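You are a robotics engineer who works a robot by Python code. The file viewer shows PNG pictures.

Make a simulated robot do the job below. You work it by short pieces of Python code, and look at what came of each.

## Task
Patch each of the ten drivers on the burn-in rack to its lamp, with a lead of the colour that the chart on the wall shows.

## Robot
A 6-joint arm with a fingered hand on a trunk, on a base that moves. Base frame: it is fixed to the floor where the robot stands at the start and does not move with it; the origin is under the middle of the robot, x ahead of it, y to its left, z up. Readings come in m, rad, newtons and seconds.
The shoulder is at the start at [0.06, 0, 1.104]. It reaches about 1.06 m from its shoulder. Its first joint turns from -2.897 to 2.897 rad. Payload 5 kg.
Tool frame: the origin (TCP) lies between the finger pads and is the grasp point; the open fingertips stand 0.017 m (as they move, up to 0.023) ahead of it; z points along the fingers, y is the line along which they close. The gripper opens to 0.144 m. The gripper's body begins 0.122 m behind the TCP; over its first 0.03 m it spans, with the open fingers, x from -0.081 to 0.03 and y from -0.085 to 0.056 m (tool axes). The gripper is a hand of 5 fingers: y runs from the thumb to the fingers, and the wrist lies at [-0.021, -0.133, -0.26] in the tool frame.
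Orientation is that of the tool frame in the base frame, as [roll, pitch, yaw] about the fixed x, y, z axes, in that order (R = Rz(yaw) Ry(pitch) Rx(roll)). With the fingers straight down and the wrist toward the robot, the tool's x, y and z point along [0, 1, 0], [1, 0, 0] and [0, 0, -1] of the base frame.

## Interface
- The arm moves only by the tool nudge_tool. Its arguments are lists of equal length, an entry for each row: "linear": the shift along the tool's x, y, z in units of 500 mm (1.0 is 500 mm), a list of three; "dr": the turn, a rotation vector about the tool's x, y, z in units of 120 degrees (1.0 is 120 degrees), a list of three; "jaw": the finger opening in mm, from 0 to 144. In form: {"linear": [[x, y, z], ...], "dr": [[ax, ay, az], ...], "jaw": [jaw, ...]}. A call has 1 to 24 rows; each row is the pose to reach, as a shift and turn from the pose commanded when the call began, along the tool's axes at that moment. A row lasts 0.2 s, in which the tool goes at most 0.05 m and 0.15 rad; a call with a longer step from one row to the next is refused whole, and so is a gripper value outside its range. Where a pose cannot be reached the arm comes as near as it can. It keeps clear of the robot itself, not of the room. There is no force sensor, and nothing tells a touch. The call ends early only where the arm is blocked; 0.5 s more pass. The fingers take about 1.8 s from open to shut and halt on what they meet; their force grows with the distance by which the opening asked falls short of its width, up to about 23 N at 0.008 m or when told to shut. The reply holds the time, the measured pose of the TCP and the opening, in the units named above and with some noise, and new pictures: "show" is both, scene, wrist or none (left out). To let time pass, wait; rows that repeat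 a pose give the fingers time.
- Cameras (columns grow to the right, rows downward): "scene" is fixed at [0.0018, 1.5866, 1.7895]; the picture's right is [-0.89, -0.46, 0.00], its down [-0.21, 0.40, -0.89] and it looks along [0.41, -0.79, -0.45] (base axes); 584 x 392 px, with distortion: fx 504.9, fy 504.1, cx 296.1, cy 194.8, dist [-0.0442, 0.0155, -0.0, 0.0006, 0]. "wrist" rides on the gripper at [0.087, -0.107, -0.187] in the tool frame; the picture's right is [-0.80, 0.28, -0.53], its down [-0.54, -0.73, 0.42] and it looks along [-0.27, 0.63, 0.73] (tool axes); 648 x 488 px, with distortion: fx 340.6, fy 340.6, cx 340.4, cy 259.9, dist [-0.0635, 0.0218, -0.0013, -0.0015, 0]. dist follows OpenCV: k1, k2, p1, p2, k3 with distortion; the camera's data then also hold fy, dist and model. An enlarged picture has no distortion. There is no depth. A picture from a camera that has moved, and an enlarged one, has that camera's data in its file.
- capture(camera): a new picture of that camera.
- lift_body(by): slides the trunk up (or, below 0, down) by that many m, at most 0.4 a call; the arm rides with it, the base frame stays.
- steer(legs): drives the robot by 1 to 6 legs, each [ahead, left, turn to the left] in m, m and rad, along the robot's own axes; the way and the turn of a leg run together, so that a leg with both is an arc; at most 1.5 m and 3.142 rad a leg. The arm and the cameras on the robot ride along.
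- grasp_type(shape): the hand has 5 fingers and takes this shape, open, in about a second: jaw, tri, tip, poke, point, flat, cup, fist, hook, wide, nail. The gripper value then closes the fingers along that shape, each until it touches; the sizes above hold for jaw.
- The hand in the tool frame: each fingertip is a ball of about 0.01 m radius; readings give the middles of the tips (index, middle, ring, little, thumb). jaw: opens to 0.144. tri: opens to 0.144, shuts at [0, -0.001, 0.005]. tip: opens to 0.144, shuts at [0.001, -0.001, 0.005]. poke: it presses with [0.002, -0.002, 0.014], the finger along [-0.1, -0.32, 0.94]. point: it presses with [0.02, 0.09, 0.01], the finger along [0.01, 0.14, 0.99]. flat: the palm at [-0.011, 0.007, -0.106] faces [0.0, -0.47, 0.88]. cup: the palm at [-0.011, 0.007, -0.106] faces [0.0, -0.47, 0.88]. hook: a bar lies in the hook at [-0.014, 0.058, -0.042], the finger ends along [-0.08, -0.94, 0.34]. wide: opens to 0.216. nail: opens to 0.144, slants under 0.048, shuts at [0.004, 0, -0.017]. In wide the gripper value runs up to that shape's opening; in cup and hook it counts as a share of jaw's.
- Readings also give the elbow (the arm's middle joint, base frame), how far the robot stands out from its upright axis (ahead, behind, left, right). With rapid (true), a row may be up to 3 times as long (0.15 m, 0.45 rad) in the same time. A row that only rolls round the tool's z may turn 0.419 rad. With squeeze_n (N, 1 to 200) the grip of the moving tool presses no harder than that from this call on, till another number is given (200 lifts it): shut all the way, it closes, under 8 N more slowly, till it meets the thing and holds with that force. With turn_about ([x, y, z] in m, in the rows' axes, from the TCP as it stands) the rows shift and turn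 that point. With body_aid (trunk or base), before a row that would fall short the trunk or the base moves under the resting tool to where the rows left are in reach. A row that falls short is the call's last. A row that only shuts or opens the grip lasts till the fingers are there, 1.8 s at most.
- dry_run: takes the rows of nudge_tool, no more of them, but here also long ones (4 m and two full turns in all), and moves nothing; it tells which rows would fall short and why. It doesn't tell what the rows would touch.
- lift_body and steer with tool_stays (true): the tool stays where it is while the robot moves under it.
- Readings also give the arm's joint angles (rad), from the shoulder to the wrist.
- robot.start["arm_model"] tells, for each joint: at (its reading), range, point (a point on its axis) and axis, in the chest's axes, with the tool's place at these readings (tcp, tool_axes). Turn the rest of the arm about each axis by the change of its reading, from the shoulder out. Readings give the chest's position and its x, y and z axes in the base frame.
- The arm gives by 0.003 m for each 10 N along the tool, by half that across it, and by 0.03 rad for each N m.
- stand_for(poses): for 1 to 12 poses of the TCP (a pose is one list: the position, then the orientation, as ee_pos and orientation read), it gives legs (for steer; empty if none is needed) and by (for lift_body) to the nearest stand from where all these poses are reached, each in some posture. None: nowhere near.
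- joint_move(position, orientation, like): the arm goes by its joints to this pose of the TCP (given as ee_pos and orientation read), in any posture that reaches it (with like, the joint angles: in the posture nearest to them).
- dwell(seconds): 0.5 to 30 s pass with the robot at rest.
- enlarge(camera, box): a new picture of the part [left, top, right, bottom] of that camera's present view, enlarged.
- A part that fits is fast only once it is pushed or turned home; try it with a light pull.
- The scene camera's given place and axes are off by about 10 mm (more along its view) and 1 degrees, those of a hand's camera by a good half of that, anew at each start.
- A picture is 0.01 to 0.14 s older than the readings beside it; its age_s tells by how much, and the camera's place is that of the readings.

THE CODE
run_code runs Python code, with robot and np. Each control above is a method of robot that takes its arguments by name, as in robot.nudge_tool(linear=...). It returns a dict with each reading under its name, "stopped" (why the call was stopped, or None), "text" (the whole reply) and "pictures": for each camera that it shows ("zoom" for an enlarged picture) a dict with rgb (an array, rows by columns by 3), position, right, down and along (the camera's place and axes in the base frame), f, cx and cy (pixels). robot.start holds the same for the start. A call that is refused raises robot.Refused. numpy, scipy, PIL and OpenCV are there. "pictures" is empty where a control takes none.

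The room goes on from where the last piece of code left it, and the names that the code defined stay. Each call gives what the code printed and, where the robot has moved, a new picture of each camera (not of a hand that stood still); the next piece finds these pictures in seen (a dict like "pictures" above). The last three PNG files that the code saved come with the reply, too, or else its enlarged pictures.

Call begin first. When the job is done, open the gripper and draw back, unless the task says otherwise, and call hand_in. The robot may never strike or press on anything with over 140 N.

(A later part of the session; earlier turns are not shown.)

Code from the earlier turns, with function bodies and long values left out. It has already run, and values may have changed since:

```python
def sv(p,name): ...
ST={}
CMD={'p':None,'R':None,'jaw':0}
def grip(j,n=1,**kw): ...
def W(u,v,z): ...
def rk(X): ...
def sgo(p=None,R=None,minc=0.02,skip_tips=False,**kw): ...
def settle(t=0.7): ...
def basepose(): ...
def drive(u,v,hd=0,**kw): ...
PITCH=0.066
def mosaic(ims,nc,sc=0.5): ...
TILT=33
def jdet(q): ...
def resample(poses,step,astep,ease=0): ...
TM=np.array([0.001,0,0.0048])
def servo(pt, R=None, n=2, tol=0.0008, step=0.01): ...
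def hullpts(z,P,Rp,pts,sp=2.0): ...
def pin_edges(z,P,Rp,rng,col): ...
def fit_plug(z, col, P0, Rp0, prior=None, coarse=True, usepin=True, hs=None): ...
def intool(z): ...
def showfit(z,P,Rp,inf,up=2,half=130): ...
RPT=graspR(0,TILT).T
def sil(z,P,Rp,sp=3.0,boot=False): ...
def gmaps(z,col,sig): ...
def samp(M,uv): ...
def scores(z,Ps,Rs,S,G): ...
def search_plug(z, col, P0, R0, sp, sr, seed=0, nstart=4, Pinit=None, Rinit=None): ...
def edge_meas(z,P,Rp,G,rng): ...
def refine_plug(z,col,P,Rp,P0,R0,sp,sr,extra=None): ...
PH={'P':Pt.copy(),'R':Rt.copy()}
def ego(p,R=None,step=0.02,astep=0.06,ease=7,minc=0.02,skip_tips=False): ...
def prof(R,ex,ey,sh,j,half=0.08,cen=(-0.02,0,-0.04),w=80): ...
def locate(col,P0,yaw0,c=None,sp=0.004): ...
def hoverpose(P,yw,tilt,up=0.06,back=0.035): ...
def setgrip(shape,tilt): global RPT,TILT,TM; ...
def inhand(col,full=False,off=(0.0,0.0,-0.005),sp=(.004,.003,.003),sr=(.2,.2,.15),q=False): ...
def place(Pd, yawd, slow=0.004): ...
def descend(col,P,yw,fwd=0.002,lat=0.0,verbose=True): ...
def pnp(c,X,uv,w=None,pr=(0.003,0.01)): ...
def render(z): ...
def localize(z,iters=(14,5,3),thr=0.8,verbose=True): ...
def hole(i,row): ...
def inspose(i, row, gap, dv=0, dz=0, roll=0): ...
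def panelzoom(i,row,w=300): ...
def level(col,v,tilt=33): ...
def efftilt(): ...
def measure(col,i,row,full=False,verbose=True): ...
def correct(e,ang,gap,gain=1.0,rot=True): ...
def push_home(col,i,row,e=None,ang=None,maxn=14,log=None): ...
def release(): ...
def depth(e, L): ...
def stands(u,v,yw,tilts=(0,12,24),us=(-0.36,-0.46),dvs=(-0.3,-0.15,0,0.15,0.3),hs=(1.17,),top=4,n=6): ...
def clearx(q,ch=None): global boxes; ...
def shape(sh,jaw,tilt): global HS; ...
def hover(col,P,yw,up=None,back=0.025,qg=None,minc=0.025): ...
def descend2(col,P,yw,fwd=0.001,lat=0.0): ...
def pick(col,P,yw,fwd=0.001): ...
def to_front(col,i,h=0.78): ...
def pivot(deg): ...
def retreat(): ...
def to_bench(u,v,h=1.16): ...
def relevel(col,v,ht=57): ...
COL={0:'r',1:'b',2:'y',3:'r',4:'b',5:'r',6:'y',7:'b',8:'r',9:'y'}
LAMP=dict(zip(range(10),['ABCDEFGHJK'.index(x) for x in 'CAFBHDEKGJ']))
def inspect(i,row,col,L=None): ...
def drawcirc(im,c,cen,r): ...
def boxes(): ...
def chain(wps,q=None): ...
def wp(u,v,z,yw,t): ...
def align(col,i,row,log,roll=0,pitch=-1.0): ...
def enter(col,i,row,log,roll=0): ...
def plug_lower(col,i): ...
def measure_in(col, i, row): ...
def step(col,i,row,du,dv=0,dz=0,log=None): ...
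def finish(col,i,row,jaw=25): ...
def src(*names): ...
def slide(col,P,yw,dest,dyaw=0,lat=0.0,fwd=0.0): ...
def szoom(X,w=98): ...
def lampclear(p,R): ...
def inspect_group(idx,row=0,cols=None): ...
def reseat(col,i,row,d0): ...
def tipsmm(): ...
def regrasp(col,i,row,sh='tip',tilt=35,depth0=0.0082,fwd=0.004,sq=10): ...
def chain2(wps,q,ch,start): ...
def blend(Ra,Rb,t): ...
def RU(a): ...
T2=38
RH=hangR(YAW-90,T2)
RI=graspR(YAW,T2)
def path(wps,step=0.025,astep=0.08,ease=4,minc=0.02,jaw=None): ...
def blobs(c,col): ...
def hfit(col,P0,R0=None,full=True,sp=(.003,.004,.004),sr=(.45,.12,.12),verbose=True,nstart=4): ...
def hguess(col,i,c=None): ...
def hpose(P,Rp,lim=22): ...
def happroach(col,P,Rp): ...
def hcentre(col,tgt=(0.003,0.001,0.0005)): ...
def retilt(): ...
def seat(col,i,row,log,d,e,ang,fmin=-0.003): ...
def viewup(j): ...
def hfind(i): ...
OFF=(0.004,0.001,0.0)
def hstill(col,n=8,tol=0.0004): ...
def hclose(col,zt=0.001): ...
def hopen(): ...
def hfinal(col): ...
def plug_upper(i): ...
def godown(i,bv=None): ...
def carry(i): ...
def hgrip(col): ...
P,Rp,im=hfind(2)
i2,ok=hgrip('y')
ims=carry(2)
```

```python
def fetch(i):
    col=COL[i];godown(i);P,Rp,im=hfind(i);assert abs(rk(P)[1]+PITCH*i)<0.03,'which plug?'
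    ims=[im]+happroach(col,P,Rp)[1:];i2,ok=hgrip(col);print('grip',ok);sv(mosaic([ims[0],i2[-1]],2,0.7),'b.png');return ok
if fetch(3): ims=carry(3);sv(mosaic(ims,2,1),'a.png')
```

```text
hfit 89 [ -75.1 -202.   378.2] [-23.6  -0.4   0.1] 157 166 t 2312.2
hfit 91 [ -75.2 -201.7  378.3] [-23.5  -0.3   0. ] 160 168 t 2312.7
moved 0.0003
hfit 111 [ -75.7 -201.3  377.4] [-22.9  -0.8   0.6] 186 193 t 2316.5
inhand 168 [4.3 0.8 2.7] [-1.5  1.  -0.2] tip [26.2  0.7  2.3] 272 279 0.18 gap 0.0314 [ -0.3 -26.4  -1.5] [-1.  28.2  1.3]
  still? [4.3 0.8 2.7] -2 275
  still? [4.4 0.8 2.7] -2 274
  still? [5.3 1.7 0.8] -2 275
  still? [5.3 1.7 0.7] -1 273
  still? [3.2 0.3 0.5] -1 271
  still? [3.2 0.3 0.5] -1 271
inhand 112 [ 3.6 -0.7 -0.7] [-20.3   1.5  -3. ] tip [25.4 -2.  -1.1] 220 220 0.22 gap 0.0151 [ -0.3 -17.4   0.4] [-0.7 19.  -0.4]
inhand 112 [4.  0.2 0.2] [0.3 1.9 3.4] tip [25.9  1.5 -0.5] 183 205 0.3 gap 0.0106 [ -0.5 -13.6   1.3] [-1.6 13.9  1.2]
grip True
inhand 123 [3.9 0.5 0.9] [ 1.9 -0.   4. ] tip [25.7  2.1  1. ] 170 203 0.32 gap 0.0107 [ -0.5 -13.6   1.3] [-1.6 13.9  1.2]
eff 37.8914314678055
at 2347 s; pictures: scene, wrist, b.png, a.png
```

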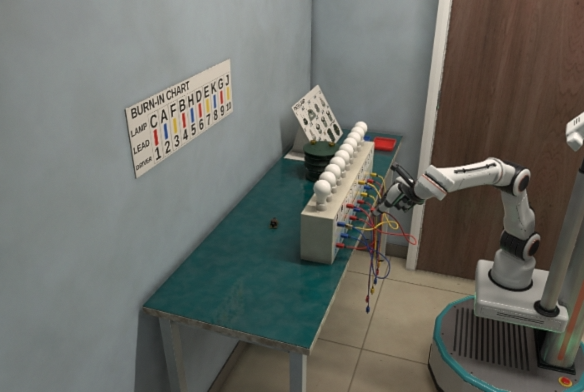

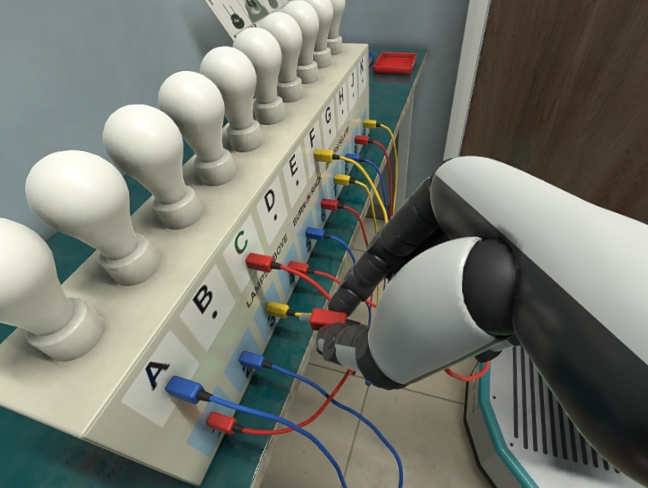

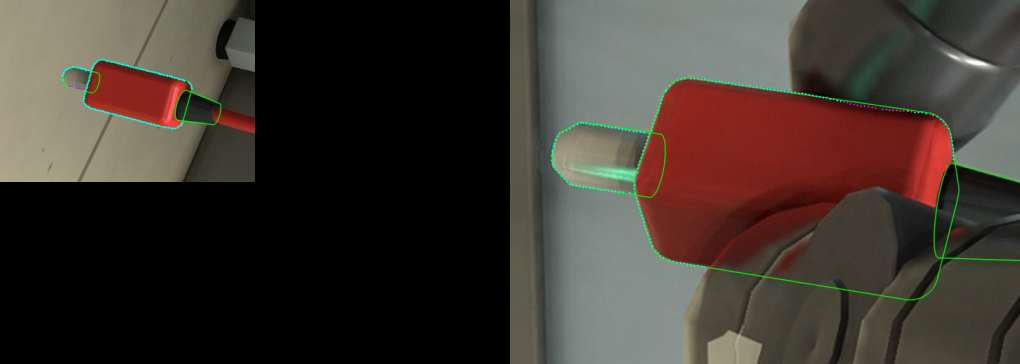

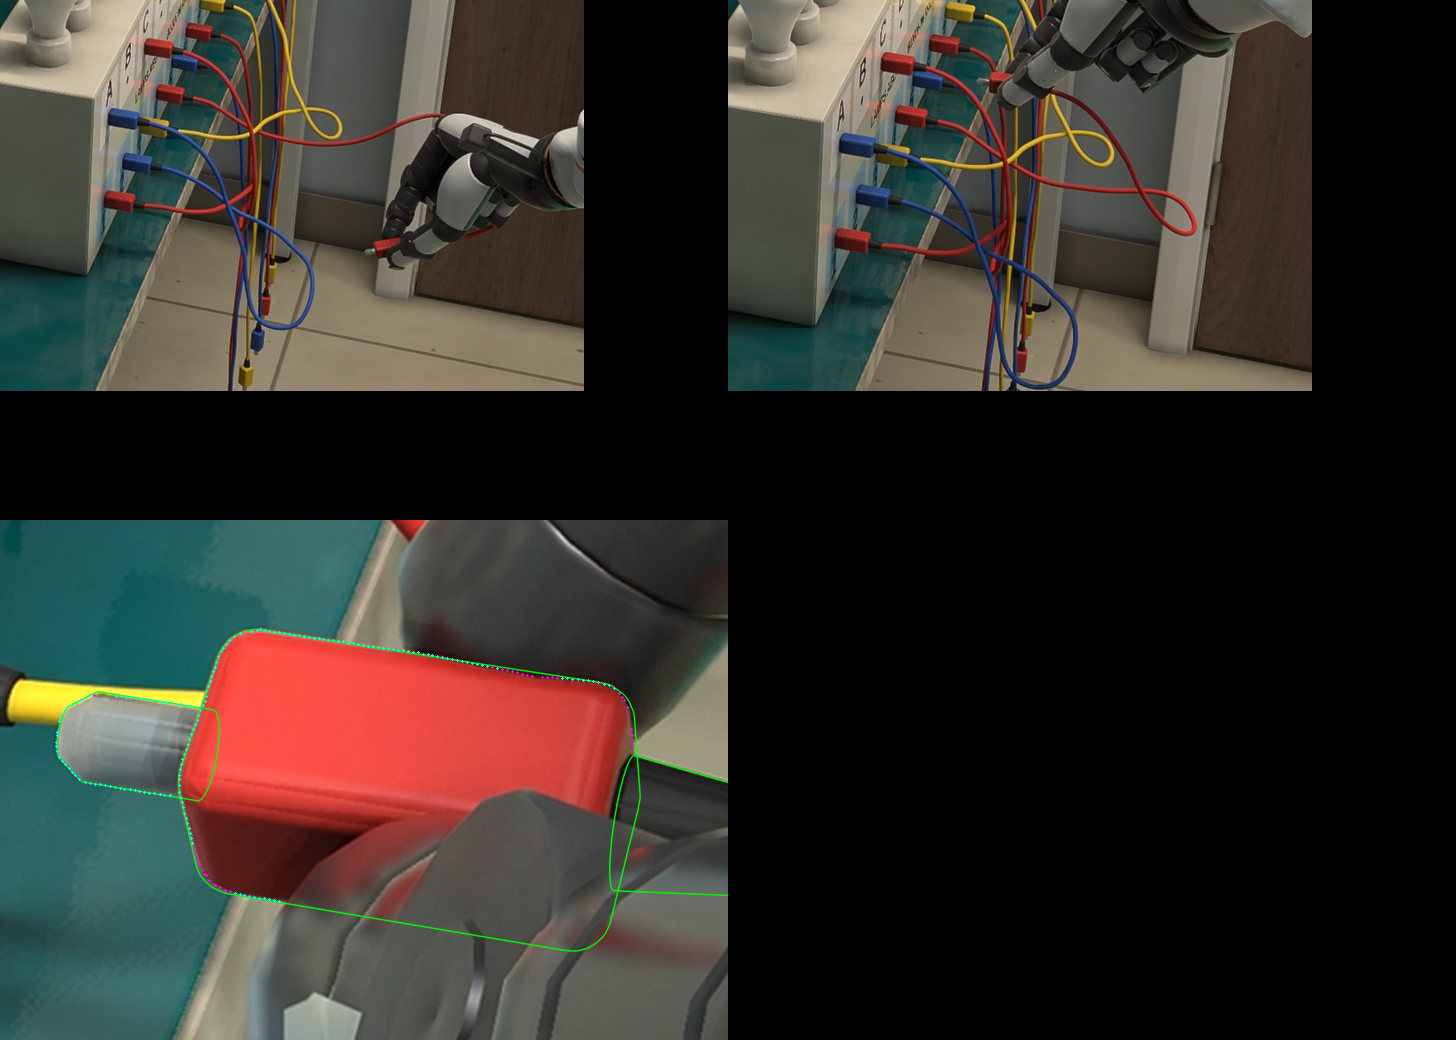

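```python
print(ST['q']);print(LAMP[3],plug_upper(3))
```

```text
[-0.953  0.379  0.     1.045 -1.798  2.384  1.641]
tip-hole (u,v,z) mm [-12.74  -0.39  -0.03] yaw,pitch [-0.6 -1.9] eff tilt 38.5 inl 154 loc 23
tip-hole (u,v,z) mm [-4.52 -0.52 -0.71] yaw,pitch [-1.1 -0.9] eff tilt 38.3 inl 152 loc 26
tip-hole (u,v,z) mm [-3.3   0.19 -0.56] yaw,pitch [-1.  -0.8] eff tilt 38.2 inl 161 loc 25
tip-hole (u,v,z) mm [-4.43  1.03  0.08] yaw,pitch [-1.  -0.7] eff tilt 38.1 inl 154 loc 24
  depth 1.68 raw [1.7 0.3 0.4] yaw,pitch [ 2.  -2.8] in hand [ 3.3 -0.1 -0.7] cmd-true [ 1.6  0.4 -1. ] 143 22
  depth 3.20 raw [3.  0.4 0.7] yaw,pitch [2.2 0. ] in hand [ 3.4 -0.7 -1. ] cmd-true [ 2.2  0.9 -0.4] 147 18
  depth 3.95 raw [3.2 1.4 2.3] yaw,pitch [2.  1.4] in hand [ 3.5 -1.2 -1.4] cmd-true [ 3.4  0.9 -0.3] 144 20
  depth 3.87 raw [3.5 0.7 1. ] yaw,pitch [-2.2 -5.4] in hand [ 2.7 -0.7  0.3] cmd-true [ 4.   0.7 -0.8] 111 18
  depth 6.58 raw [6.3 0.5 0.9] yaw,pitch [ 0.2 -0.4] in hand [ 3.6 -1.4 -1.1] cmd-true [ 3.5  0.1 -1.1] 134 19
  depth 8.45 raw [8.  0.8 1.3] yaw,pitch [1.1 0.5] in hand [ 3.6 -1.4 -1.2] cmd-true [ 2.9  0.3 -1. ] 124 16
  depth 8.49 raw [7.9 1.1 1.8] yaw,pitch [0.3 0.2] in hand [ 3.3 -1.6 -1.1] cmd-true [ 3.6  0.1 -0.9] 126 13
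  depth 8.46 raw [ 8.5 -0.3 -0.6] yaw,pitch [0.9 0.4] in hand [ 1.6 -1.2 -0.4] cmd-true [ 0.5  0.9 -0.1] 213 16
released depth 8.46
socket 1 1 r tip [ 8.54  0.15 -0.23] [0.5 0.1 0.5] 189 loc 32
1 True
at 2374 s; pictures: scene, wrist, a.png
```

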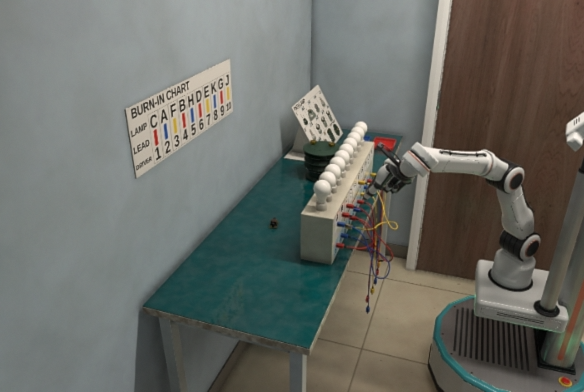

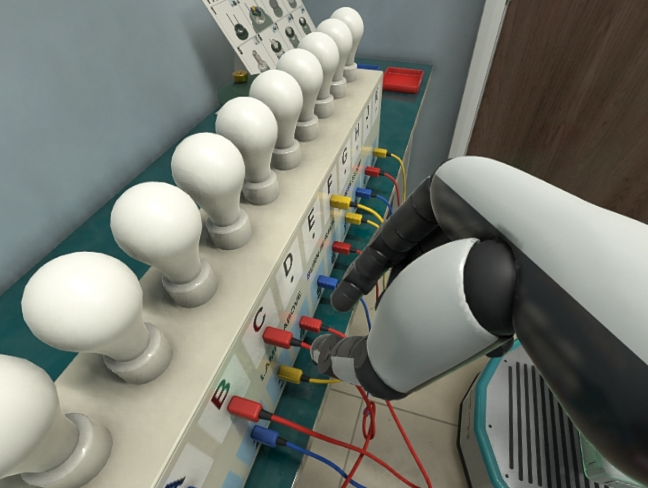

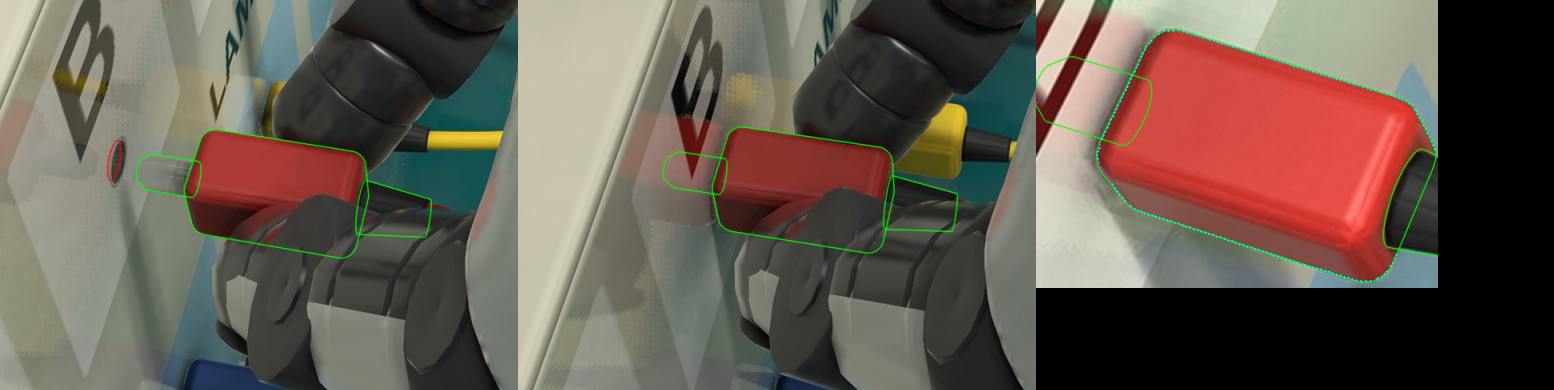

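```python
if fetch(4): ims=carry(4);sv(mosaic(ims,2,1),'a.png')
```

```text
(array([-0.6851, -0.5244]), np.float64(-0.11924021011530606))
hfit 108 [ -89.6 -259.8  381.4] [20.6 -1.5  0.6] 168 180 t 2387.9
hfit 108 [ -89.6 -259.7  381.4] [20.7 -1.6  0.6] 165 179 t 2388.4
moved 0.0001
hfit 124 [ -88.9 -260.7  382.2] [24.4 -1.9  0. ] 197 207 t 2392.5
inhand 173 [2.9 0.8 4. ] [-0.7  1.4 -0.9] tip [24.8  0.5  3.4] 257 273 0.2 gap 0.0326 [ -0.3 -26.3  -0.5] [-2.6 28.5  0.4]
  still? [2.9 0.7 4. ] -1 256
  still? [2.8 0.3 3.8] 0 260
  still? [3.6 1.  0.4] 0 255
  still? [3.6 1.1 0.4] 0 257
inhand 145 [ 6.9 -3.2  6.2] [25.2 -0.3 -1.1] tip [28.8 -3.6  6.2] 265 280 0.26 gap 0.0143 [  0.7 -16.8  -0.2] [-0.7 18.8 -1.1]
off centre
  still? [ 6.9 -2.6  6.5] 23 263
  still? [ 6.9 -2.7  6.4] 23 261
  still? [ 6.9 -6.9  5.2] 20 249
  still? [ 6.9 -6.9  5.2] 20 253
  still? [ 3.4 -4.7  0.6] -16 252
  still? [ 3.4 -5.2 -0.7] -16 254
  still? [ 3.5 -5.2 -0.8] -16 253
  still? [ 5.1  0.9 -0.4] -16 252
  still? [ 5.1  0.9 -0.4] -16 255
inhand 121 [ 4.1 -0.5 -1.6] [-16.2  -0.4  -2.1] tip [25.9 -1.3 -1.3] 200 206 0.27 gap 0.0134 [  0.4 -16.8  -0.3] [-1.6 19.6  0.9]
inhand 118 [ 3.7  0.3 -0.1] [-4.2 -0.   3.1] tip [25.5  1.5 -0.1] 193 203 0.24 gap 0.0105 [  0.6 -13.2  -0.4] [-2.4 14.4  1.3]
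grip True
inhand 122 [ 4.4  0.1 -0.2] [ 0.2 -1.8  2.7] tip [26.3  1.1  0.5] 187 208 0.26 gap 0.0093 [  0.7 -14.3   1.1] [-0.8 15.4  0.5]
eff 36.203174222218195
at 2442 s; pictures: scene, wrist, b.png, a.png
```

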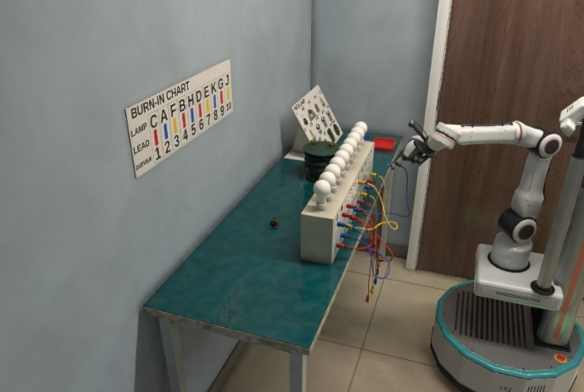

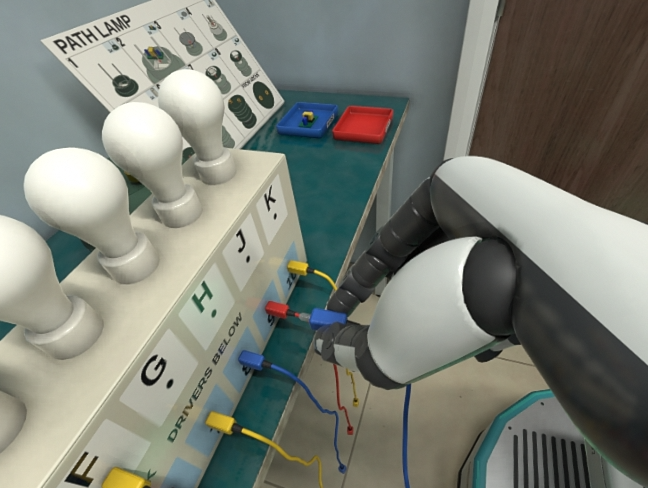

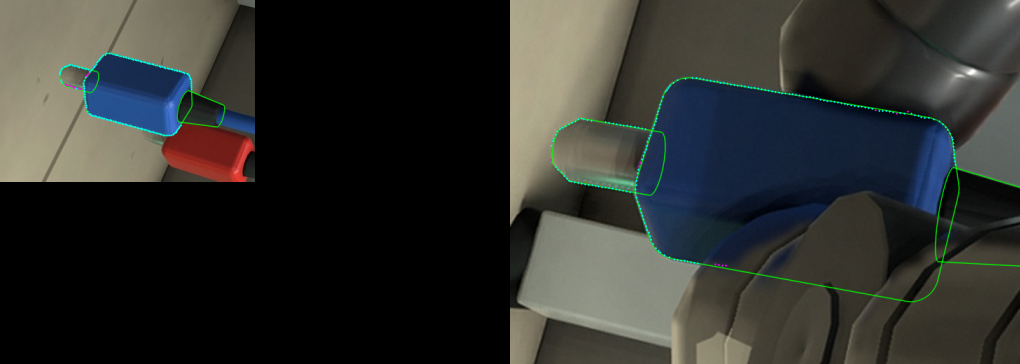

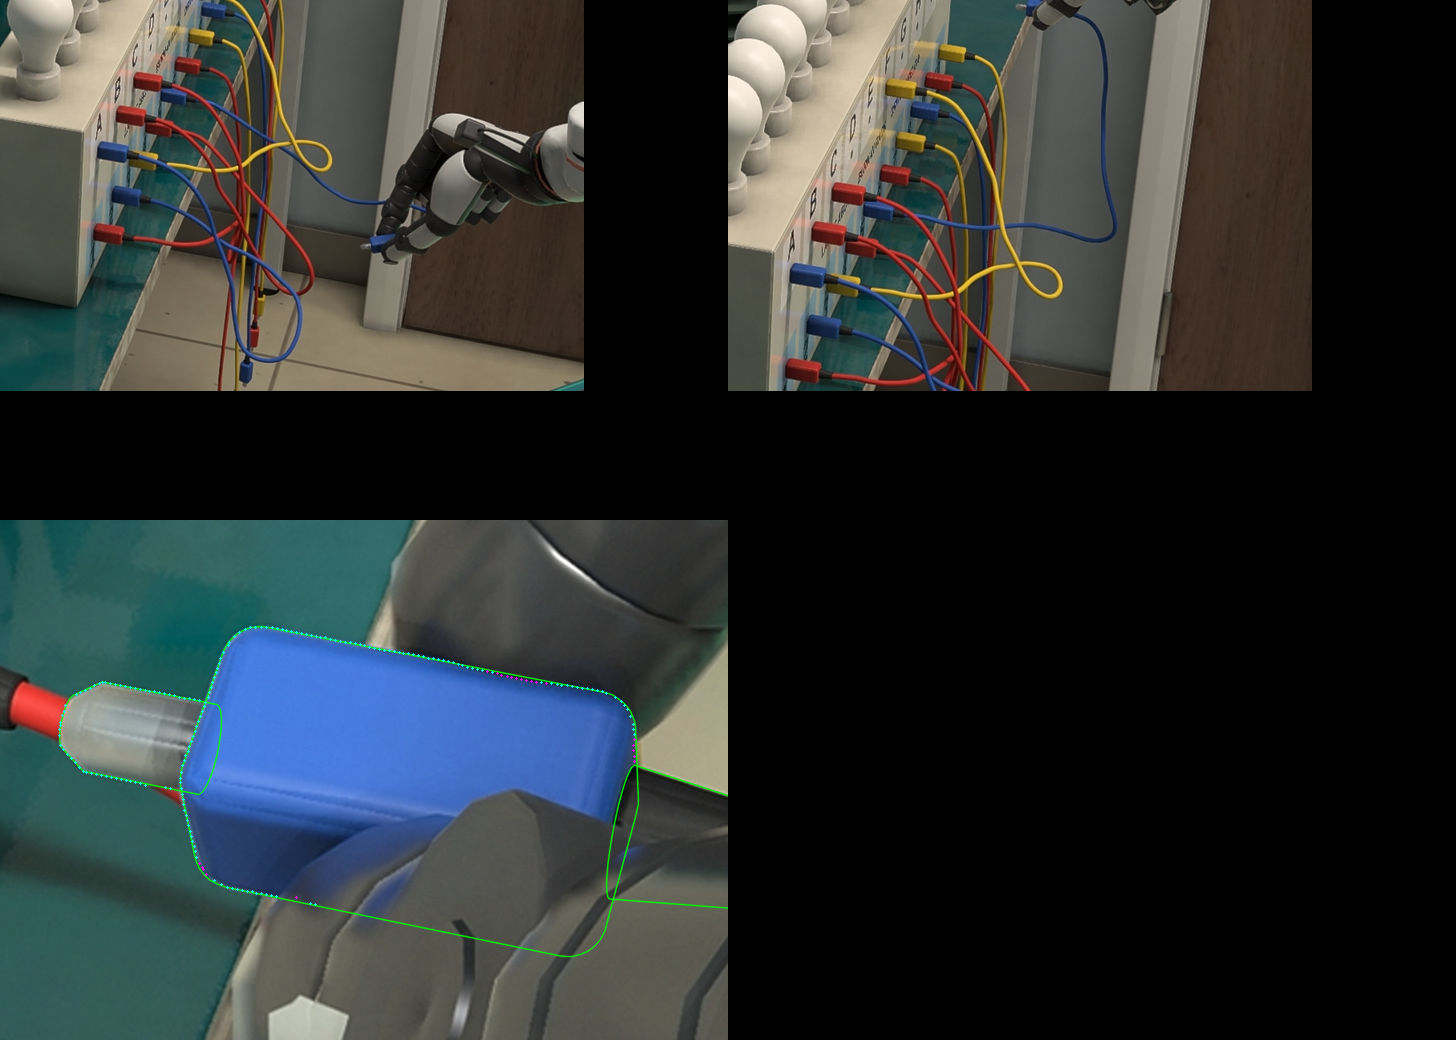

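```python
print(LAMP[4],plug_upper(4))
```

```text
tip-hole (u,v,z) mm [-12.81  -0.42  -1.13] yaw,pitch [0.7 0.3] eff tilt 34.9 inl 174 loc 24
tip-hole (u,v,z) mm [-4.85 -0.3  -2.4 ] yaw,pitch [-3.1 -3.9] eff tilt 37.8 inl 161 loc 19
tip-hole (u,v,z) mm [-3.62 -0.01  0.89] yaw,pitch [-1.2 -1.3] eff tilt 37.7 inl 164 loc 20
  depth 1.56 raw [ 1.6 -0.  -0.2] yaw,pitch [-0.6 -4.2] in hand [ 3.6  0.3 -1. ] cmd-true [1.2 0.9 1. ] 137 17
  depth 2.86 raw [ 2.9 -0.2 -0.4] yaw,pitch [ 0.5 -4.8] in hand [ 3.1  0.3 -1.2] cmd-true [ 1.4  1.3 -0.3] 130 15
  depth 3.92 raw [ 4.1 -0.3 -0.9] yaw,pitch [ 0.6 -3.3] in hand [ 2.8  0.4 -0.7] cmd-true [2.1 1.3 0.2] 134 14
  depth 4.63 raw [ 4.6 -0.4 -1. ] yaw,pitch [ 2.5 -1. ] in hand [ 2.5  0.5 -1.2] cmd-true [ 3.1  2.1 -0.2] 123 13
  depth 7.70 raw [ 7.8 -0.4 -0.7] yaw,pitch [-1.5 -2.1] in hand [ 2.9  0.5 -0.3] cmd-true [1.7 1.8 0.3] 122 15
  depth 8.53 raw [ 8.8 -0.5 -1. ] yaw,pitch [-0.9 -0.3] in hand [2.5 0.9 0.3] cmd-true [1.6 1.8 1.1] 124 14
  depth 8.62 raw [ 8.9 -0.5 -1.1] yaw,pitch [ 0.  -0.3] in hand [2.2 0.9 0.3] cmd-true [2.1 2.  1. ] 120 15
  depth 8.63 raw [ 9.  -0.7 -1.5] yaw,pitch [0.3 0.2] in hand [-1.2  1.2  0.9] cmd-true [-1.8  2.5  1.8] 162 11
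released depth 8.63
socket 7 1 b tip [ 8.63  0.13 -0.06] [-0.6 -0.   0.1] 191 loc 18
7 True
at 2467 s; pictures: scene, wrist, a.png
```

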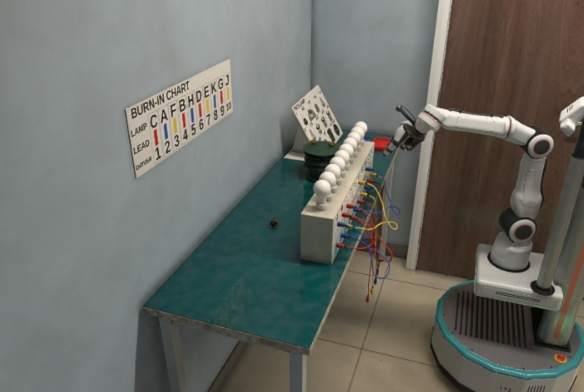

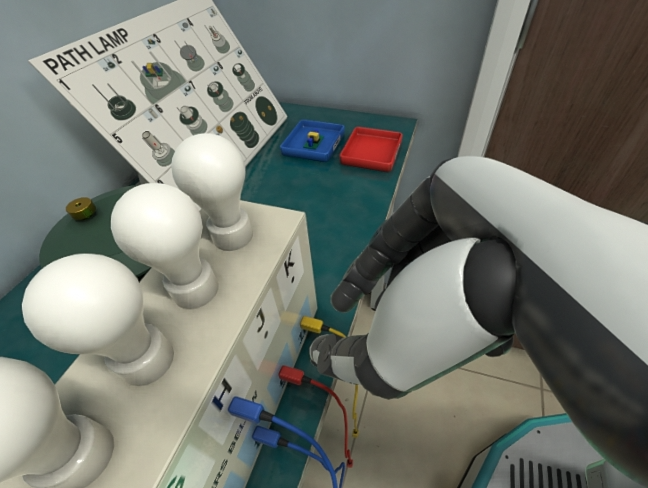

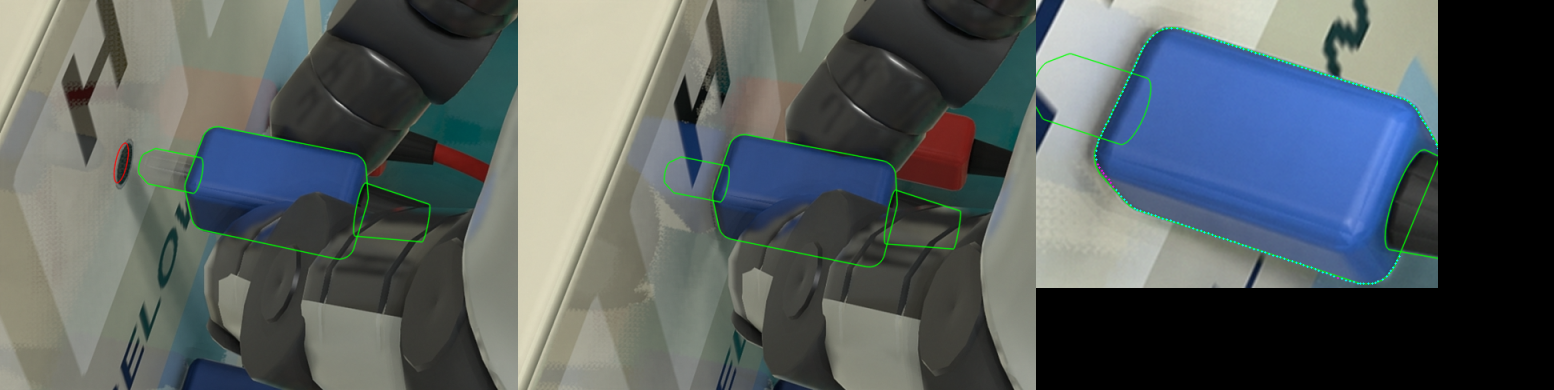

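```python
if fetch(5): ims=carry(5);sv(mosaic(ims,2,1),'a.png')
```

```text
hfit 92 [ -74.9 -324.4  381.5] [-4.  -0.9 -1.7] 160 163 t 2481.8
hfit 94 [ -75.  -324.3  381.6] [-3.9 -1.  -1.7] 162 167 t 2482.3
moved 0.0002
hfit 106 [ -76.  -325.3  382. ] [-3.2 -0.3 -2.1] 191 196 t 2485.7
inhand 177 [3.4 0.4 0.5] [-0.  -0.4  0.1] tip [25.3  0.5  0.6] 275 278 0.17 gap 0.0313 [ -0.6 -26.9  -0.6] [-1.4 28.1  0.2]
  still? [3.4 0.4 0.5] 0 272
  still? [3.5 0.4 0.5] 0 274
inhand 129 [3.5 0.4 0.4] [-0.1 -0.5  0.2] tip [25.4  0.4  0.5] 210 214 0.18 gap 0.0137 [ -0.  -17.8  -0.1] [-0.2 19.5  0.3]
inhand 125 [3.7 0.8 0.6] [ 0.2 -0.8  3.9] tip [25.5  2.3  0.9] 191 213 0.18 gap 0.0094 [  0.5 -14.3  -0.3] [-2.1 15.1  0.7]
grip True
inhand 125 [3.4 1.4 2.1] [ 0.  -2.2  3. ] tip [25.3  2.6  2.9] 181 205 0.28 gap 0.0083 [  0.5 -14.3  -0.3] [-1.8 15.3  0.1]
eff 35.80992244526828
at 2511 s; pictures: scene, wrist, b.png, a.png
```

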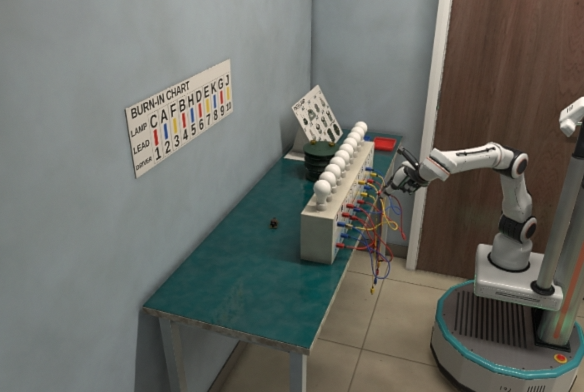

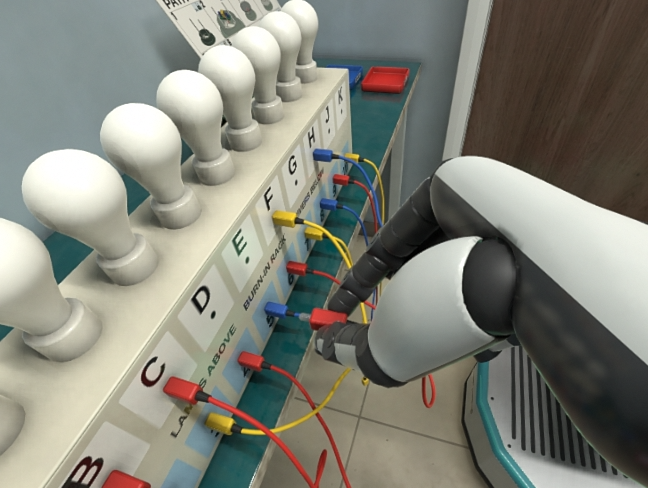

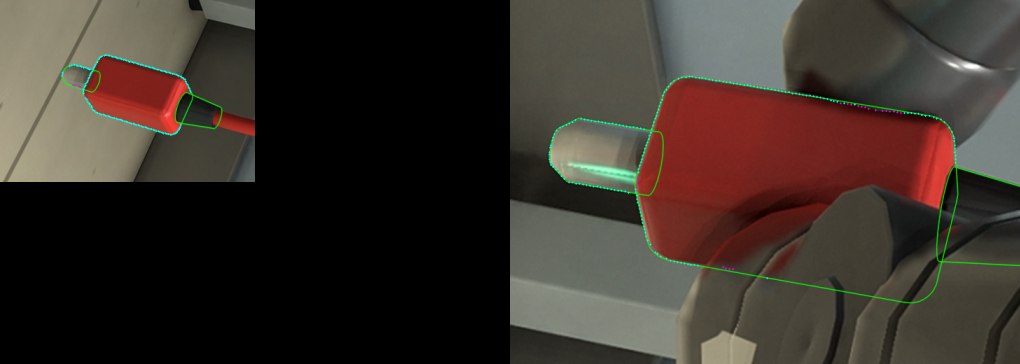

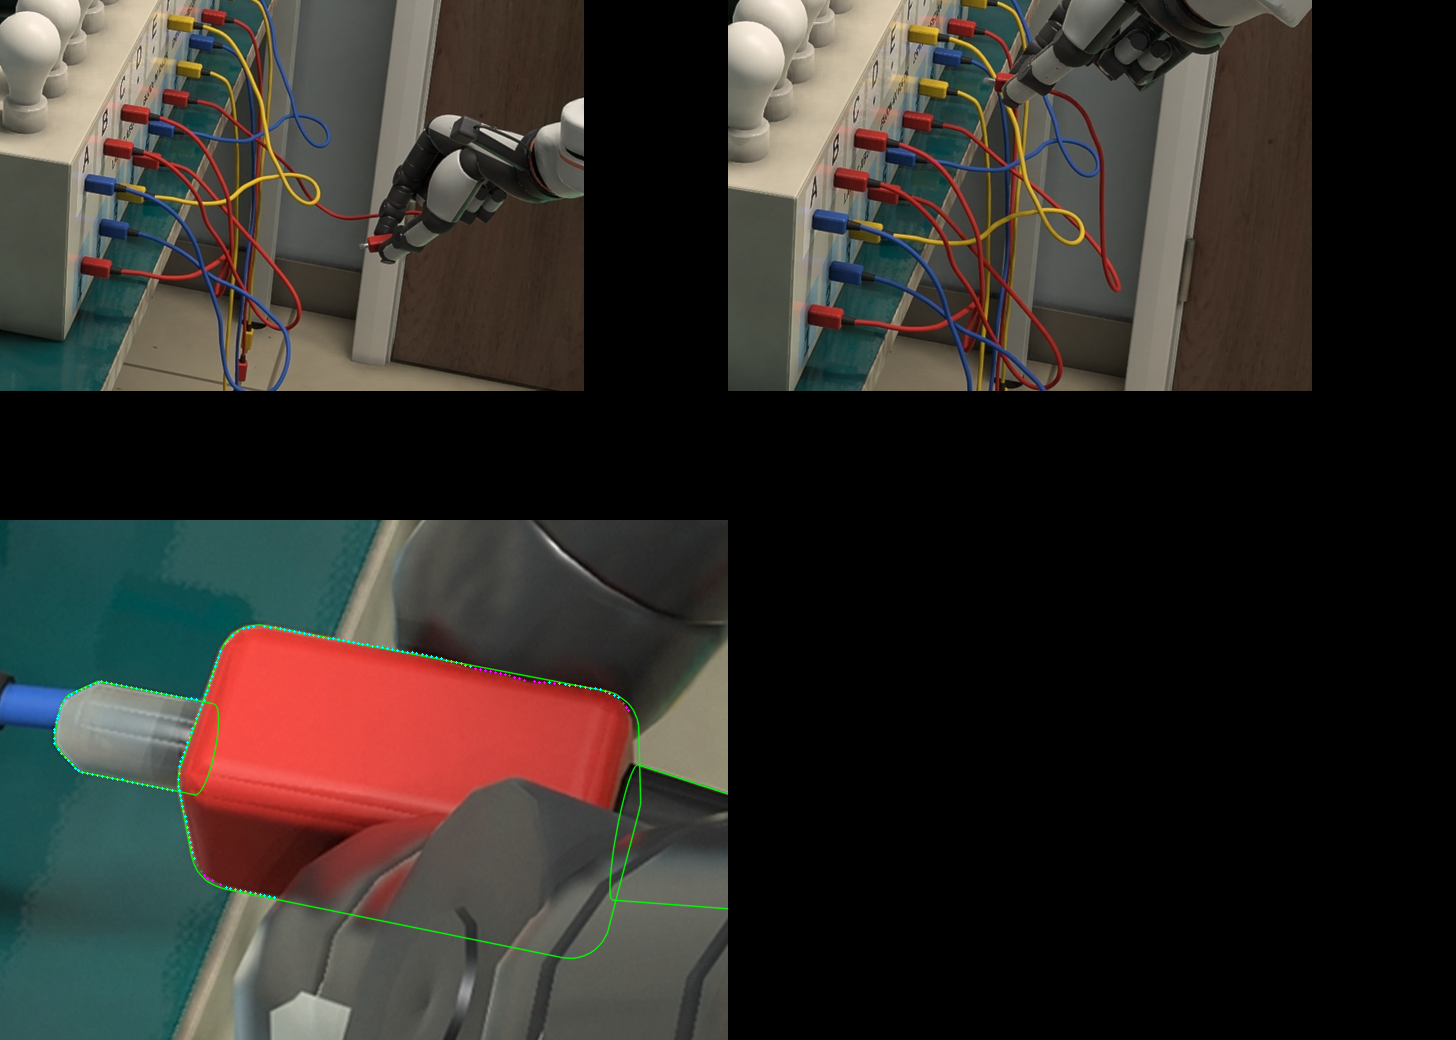

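```python
print(LAMP[5],plug_upper(5))
```

```text
tip-hole (u,v,z) mm [-11.95  -1.13  -4.61] yaw,pitch [-0.3 -1.9] eff tilt 36.6 inl 167 loc 33
tip-hole (u,v,z) mm [-4.71 -1.98  1.13] yaw,pitch [-2.3 -0.4] eff tilt 36.1 inl 161 loc 27
tip-hole (u,v,z) mm [-3.42  0.32 -0.03] yaw,pitch [-2.4 -0.6] eff tilt 36.2 inl 166 loc 30
  depth 1.49 raw [1.5 0.6 1. ] yaw,pitch [-1.8 -2.3] in hand [ 3.6 -0.2 -0.5] cmd-true [ 1.   0.3 -0. ] 136 20
  depth 3.55 raw [2.8 1.4 2.5] yaw,pitch [1.5 1.1] in hand [ 3.8 -1.5 -2.7] cmd-true [ 1.1  0.3 -0.5] 130 21
  depth 3.50 raw [3.2 0.3 0.6] yaw,pitch [-2.6 -5. ] in hand [ 3.  -0.5 -0.5] cmd-true [ 2.3  0.4 -0.3] 124 26
  depth 4.19 raw [4.  0.3 0.4] yaw,pitch [-0.2 -2.6] in hand [ 3.  -0.7 -1.1] cmd-true [ 2.9  0.  -0.7] 149 20
  depth 4.70 raw [ 4.7 -0.1 -0.2] yaw,pitch [-0.3 -0.4] in hand [ 2.6 -0.8 -1.1] cmd-true [ 3.4 -0.  -0.5] 138 19
  depth 8.18 raw [ 8.1 -0.1  0. ] yaw,pitch [-0.8  0.4] in hand [ 3.2 -0.8 -1.3] cmd-true [ 1.8 -0.2 -0.4] 129 15
  depth 8.54 raw [ 8.6 -0.4 -0.5] yaw,pitch [0.2 1.3] in hand [ 3.1 -0.8 -1.5] cmd-true [ 2.3 -0.1 -0.3] 122 15
  depth 8.56 raw [ 8.6 -0.4 -0.6] yaw,pitch [0.3 1.6] in hand [ 3.1 -0.9 -1.5] cmd-true [ 3.3 -0.1 -0.1] 125 13
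  depth 8.53 raw [ 8.6 -0.5 -0.8] yaw,pitch [0.4 1.5] in hand [ 1.3 -0.1 -0.4] cmd-true [-0.3  0.8  1. ] 212 19
released depth 8.53
socket 3 1 r tip [ 8.52  0.17 -0.06] [ 1.7 -0.4 -0.2] 193 loc 32
3 True
at 2538 s; pictures: scene, wrist, a.png
```

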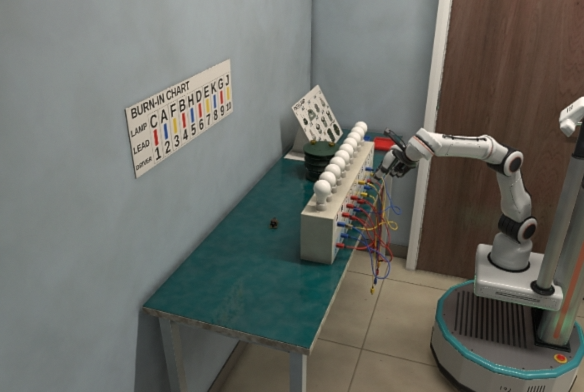

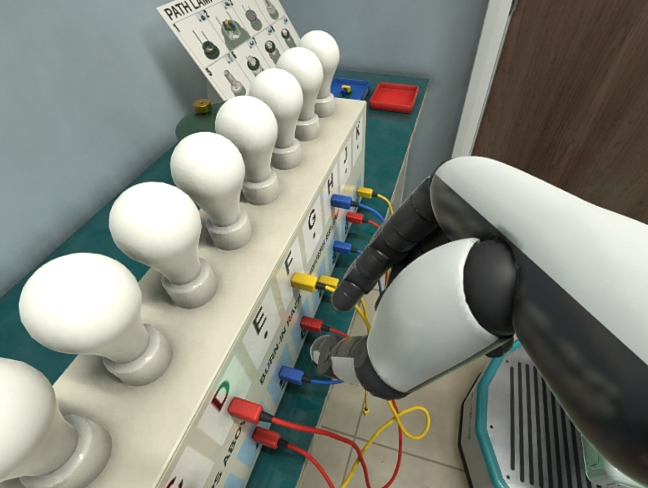

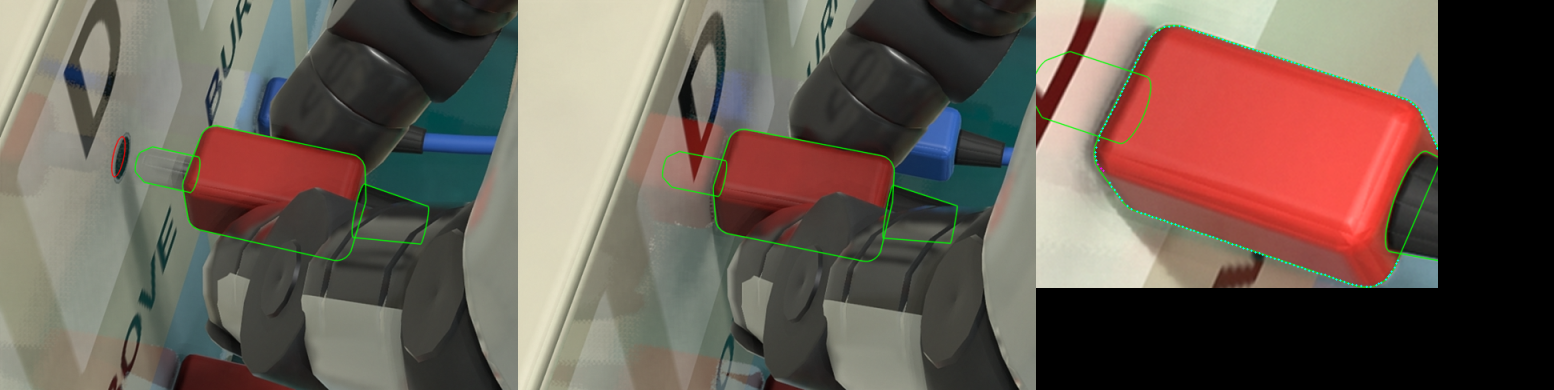

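```python
if fetch(6): ims=carry(6);sv(mosaic(ims,2,1),'a.png')
```

```text
(array([-0.686 , -0.5983]), np.float64(0.05264712842394026))
hfit 76 [ -85.1 -388.3  383.8] [37.5  0.3 -0.4] 164 172 t 2551.2
hfit 79 [ -85.  -388.2  383.7] [38.   0.  -0.2] 164 170 t 2551.7
moved 0.0001
hfit 99 [ -83.8 -388.4  383.4] [39.6 -0.4 -0.1] 193 201 t 2556.2
inhand 155 [ 3.2 -0.9  0.1] [17.  -0.4  0.4] tip [25.1 -0.8  0.3] 260 279 0.19 gap 0.0326 [ -0.4 -25.4  -0.7] [-2.1 28.2  0.1]
  still? [ 3.2 -0.9  0.1] 17 261
  still? [ 3.2 -1.   0. ] 17 261
  still? [4.2 1.5 1. ] 16 260
  still? [4.2 1.5 1. ] 16 259
inhand 123 [ 6.2  1.1 14. ] [-29.9  -4.6  -2.2] tip [28.   0.8 15.9] 265 266 0.19 gap 0.0108 [  0.4 -12.5   1.3] [-2.4 14.9  1.2]
off centre
  still? [ 5.9  1.6 13.7] -33 250
  still? [ 5.9  1.6 13.7] -33 250
  still? [ 6.5 -4.6  8.7] -4 280
  still? [ 6.5 -3.9  6.8] -23 274
  still? [ 6.5 -3.9  6.8] -23 275
  still? [ 4.3 -4.2 -0. ] -24 263
  still? [ 4.3 -4.3 -0.2] -24 261
  still? [5.3 1.2 0.3] -23 259
  still? [5.3 1.1 0.3] -23 261
inhand 110 [ 4.6  0.8 -2.1] [-11.4  -0.9  -0.2] tip [26.5  0.8 -1.7] 169 200 0.23 gap 0.0157 [ -0.3 -15.   -0.2] [-1.2 18.2  0.6]
inhand 99 [ 4.7  1.7 -2.3] [-2.7 -0.3  3.5] tip [26.6  3.  -2.2] 165 166 0.2 gap 0.0112 [  0.5 -12.6   1. ] [-0.8 15.9  1.5]
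grip True
inhand 107 [ 5.8  1.7 -1.1] [-1.9 -2.8  0.9] tip [27.7  2.1 -0.1] 161 176 0.17 gap 0.0124 [  1.  -12.5   2.2] [ 0.2 15.9  1.3]
eff 35.190667443092245
at 2608 s; pictures: scene, wrist, b.png, a.png
```

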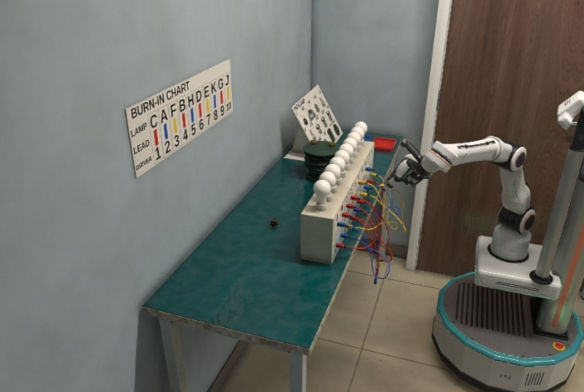

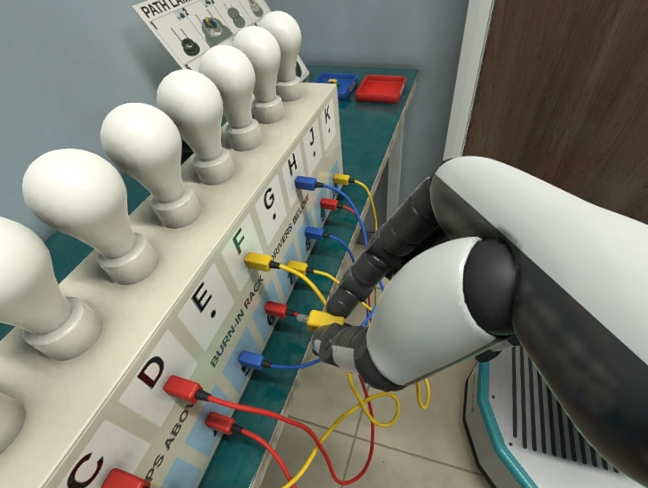

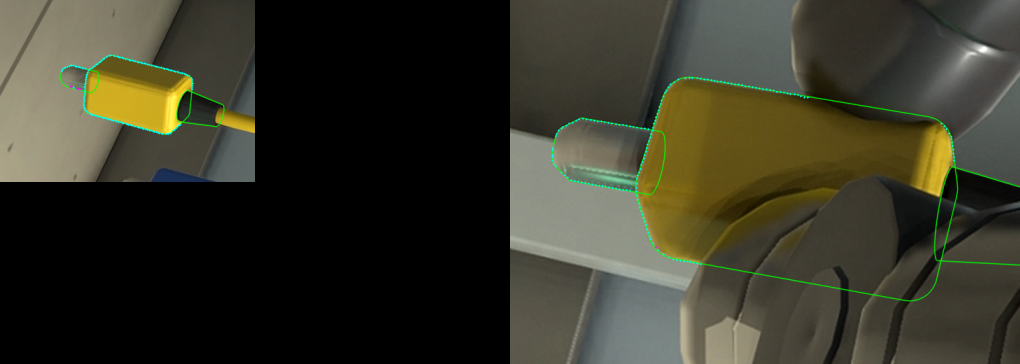

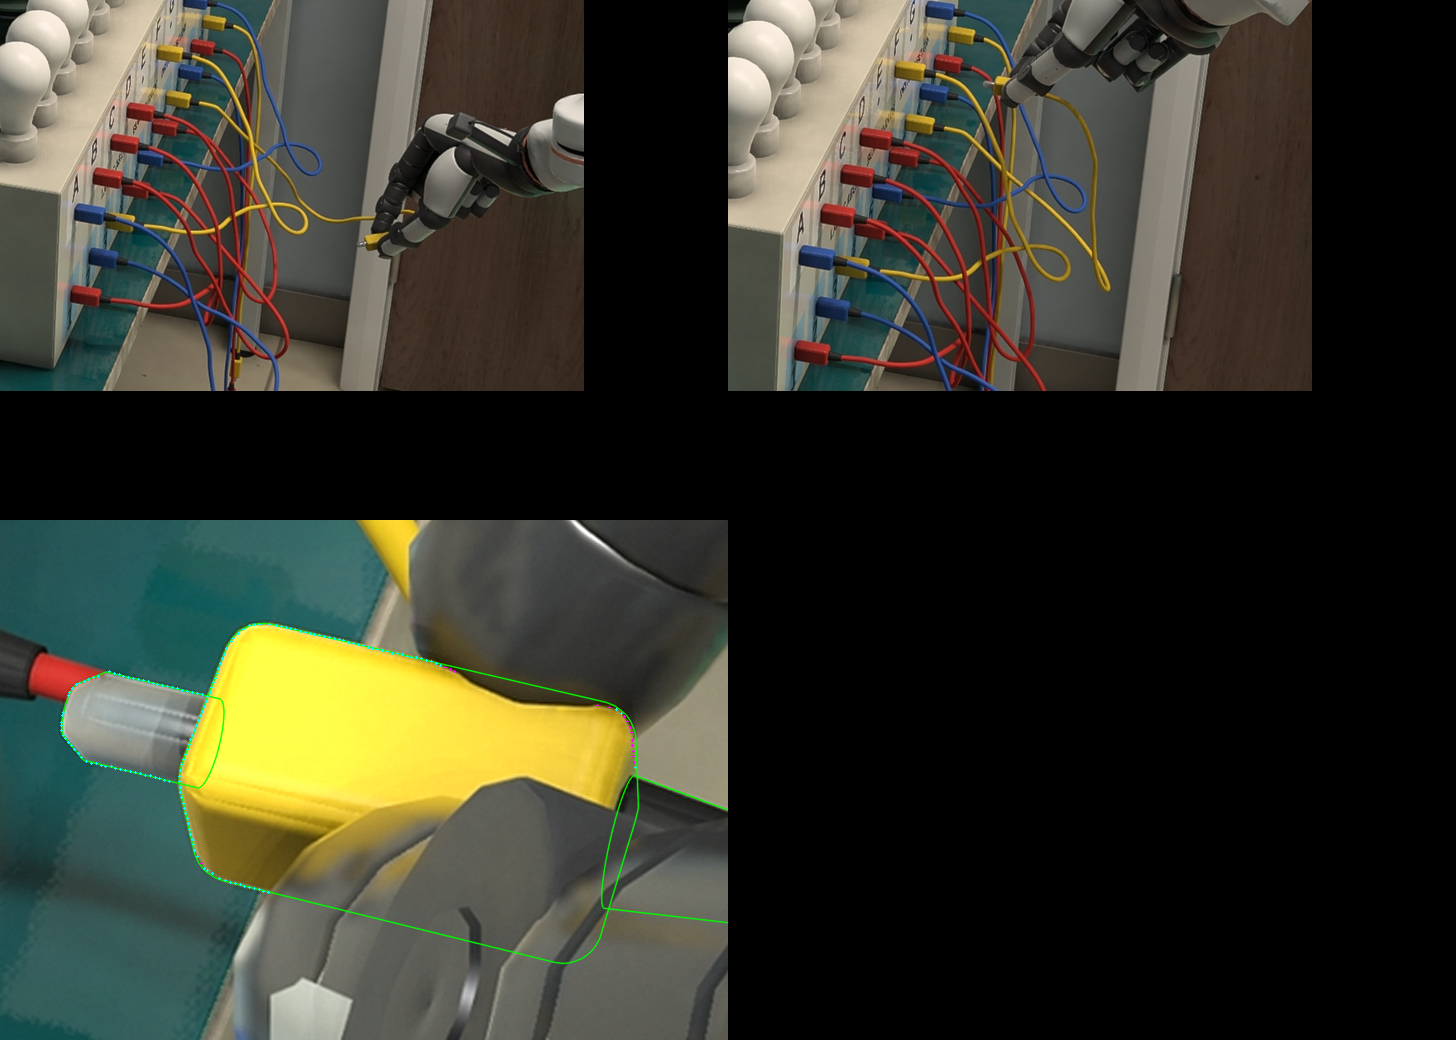

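```python
print(LAMP[6],plug_upper(6))
```

```text
tip-hole (u,v,z) mm [-12.99   0.95   0.35] yaw,pitch [2.1 0.7] eff tilt 33.6 inl 149 loc 31
tip-hole (u,v,z) mm [-4.76 -1.58 -1.72] yaw,pitch [-1.9 -2.7] eff tilt 35.2 inl 128 loc 30
tip-hole (u,v,z) mm [-3.29  0.83 -0.49] yaw,pitch [-2.2 -3. ] eff tilt 35.5 inl 125 loc 25
tip-hole (u,v,z) mm [-2.86  1.04  1.01] yaw,pitch [-1.9 -2.5] eff tilt 35.0 inl 133 loc 26
tip-hole (u,v,z) mm [-3.3  -0.46 -0.18] yaw,pitch [-1.8 -2.9] eff tilt 35.4 inl 130 loc 27
  depth 0.92 raw [0.9 0.3 0.2] yaw,pitch [-0.9 -5.6] in hand [ 5.2  0.8 -3.8] cmd-true [ 1.  -0.5 -1.4] 115 23
  depth 1.82 raw [1.8 0.2 0.1] yaw,pitch [-2.7 -6.6] in hand [ 4.9  0.8 -3.3] cmd-true [ 1.8 -1.3 -1.9] 113 21
  depth 2.67 raw [2.5 0.3 0.5] yaw,pitch [-0.1 -4.9] in hand [ 4.9  0.4 -4.4] cmd-true [ 2.3 -1.5 -2.9] 114 19
  depth 3.20 raw [ 3.1 -0.  -0. ] yaw,pitch [ 0.8 -5. ] in hand [ 4.4  0.4 -4.2] cmd-true [ 2.5 -1.1 -3.3] 109 18
  depth 4.21 raw [ 4.2 -0.  -0.1] yaw,pitch [-0.2 -2.5] in hand [ 4.7  0.3 -4. ] cmd-true [ 3.1 -1.5 -2.9] 111 18
  depth 4.42 raw [4.3 0.2 0.3] yaw,pitch [ 0.1 -3.4] in hand [ 4.4  0.3 -4.2] cmd-true [ 3.9 -1.3 -3.9] 118 20
  depth 4.75 raw [ 4.7  0.1 -0.2] yaw,pitch [-0.3 -2.9] in hand [ 3.9  0.4 -3.7] cmd-true [ 4.5 -1.3 -3.9] 109 16
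  depth 8.60 raw [ 8.6 -0.  -0.2] yaw,pitch [1.3 2.7] in hand [ 4.8  0.4 -3.8] cmd-true [ 2.8 -1.  -3. ] 102 17
  depth 8.45 raw [ 8.5 -0.2 -0.9] yaw,pitch [-0.6 -0.3] in hand [ 2.9  1.7 -0.2] cmd-true [-0.6 -0.2 -0. ] 138 17
released depth 8.45
socket 4 1 y tip [8.39 0.1  0.22] [-0.7 -1.   0. ] 195 loc 30
4 True
at 2637 s; pictures: scene, wrist, a.png
```

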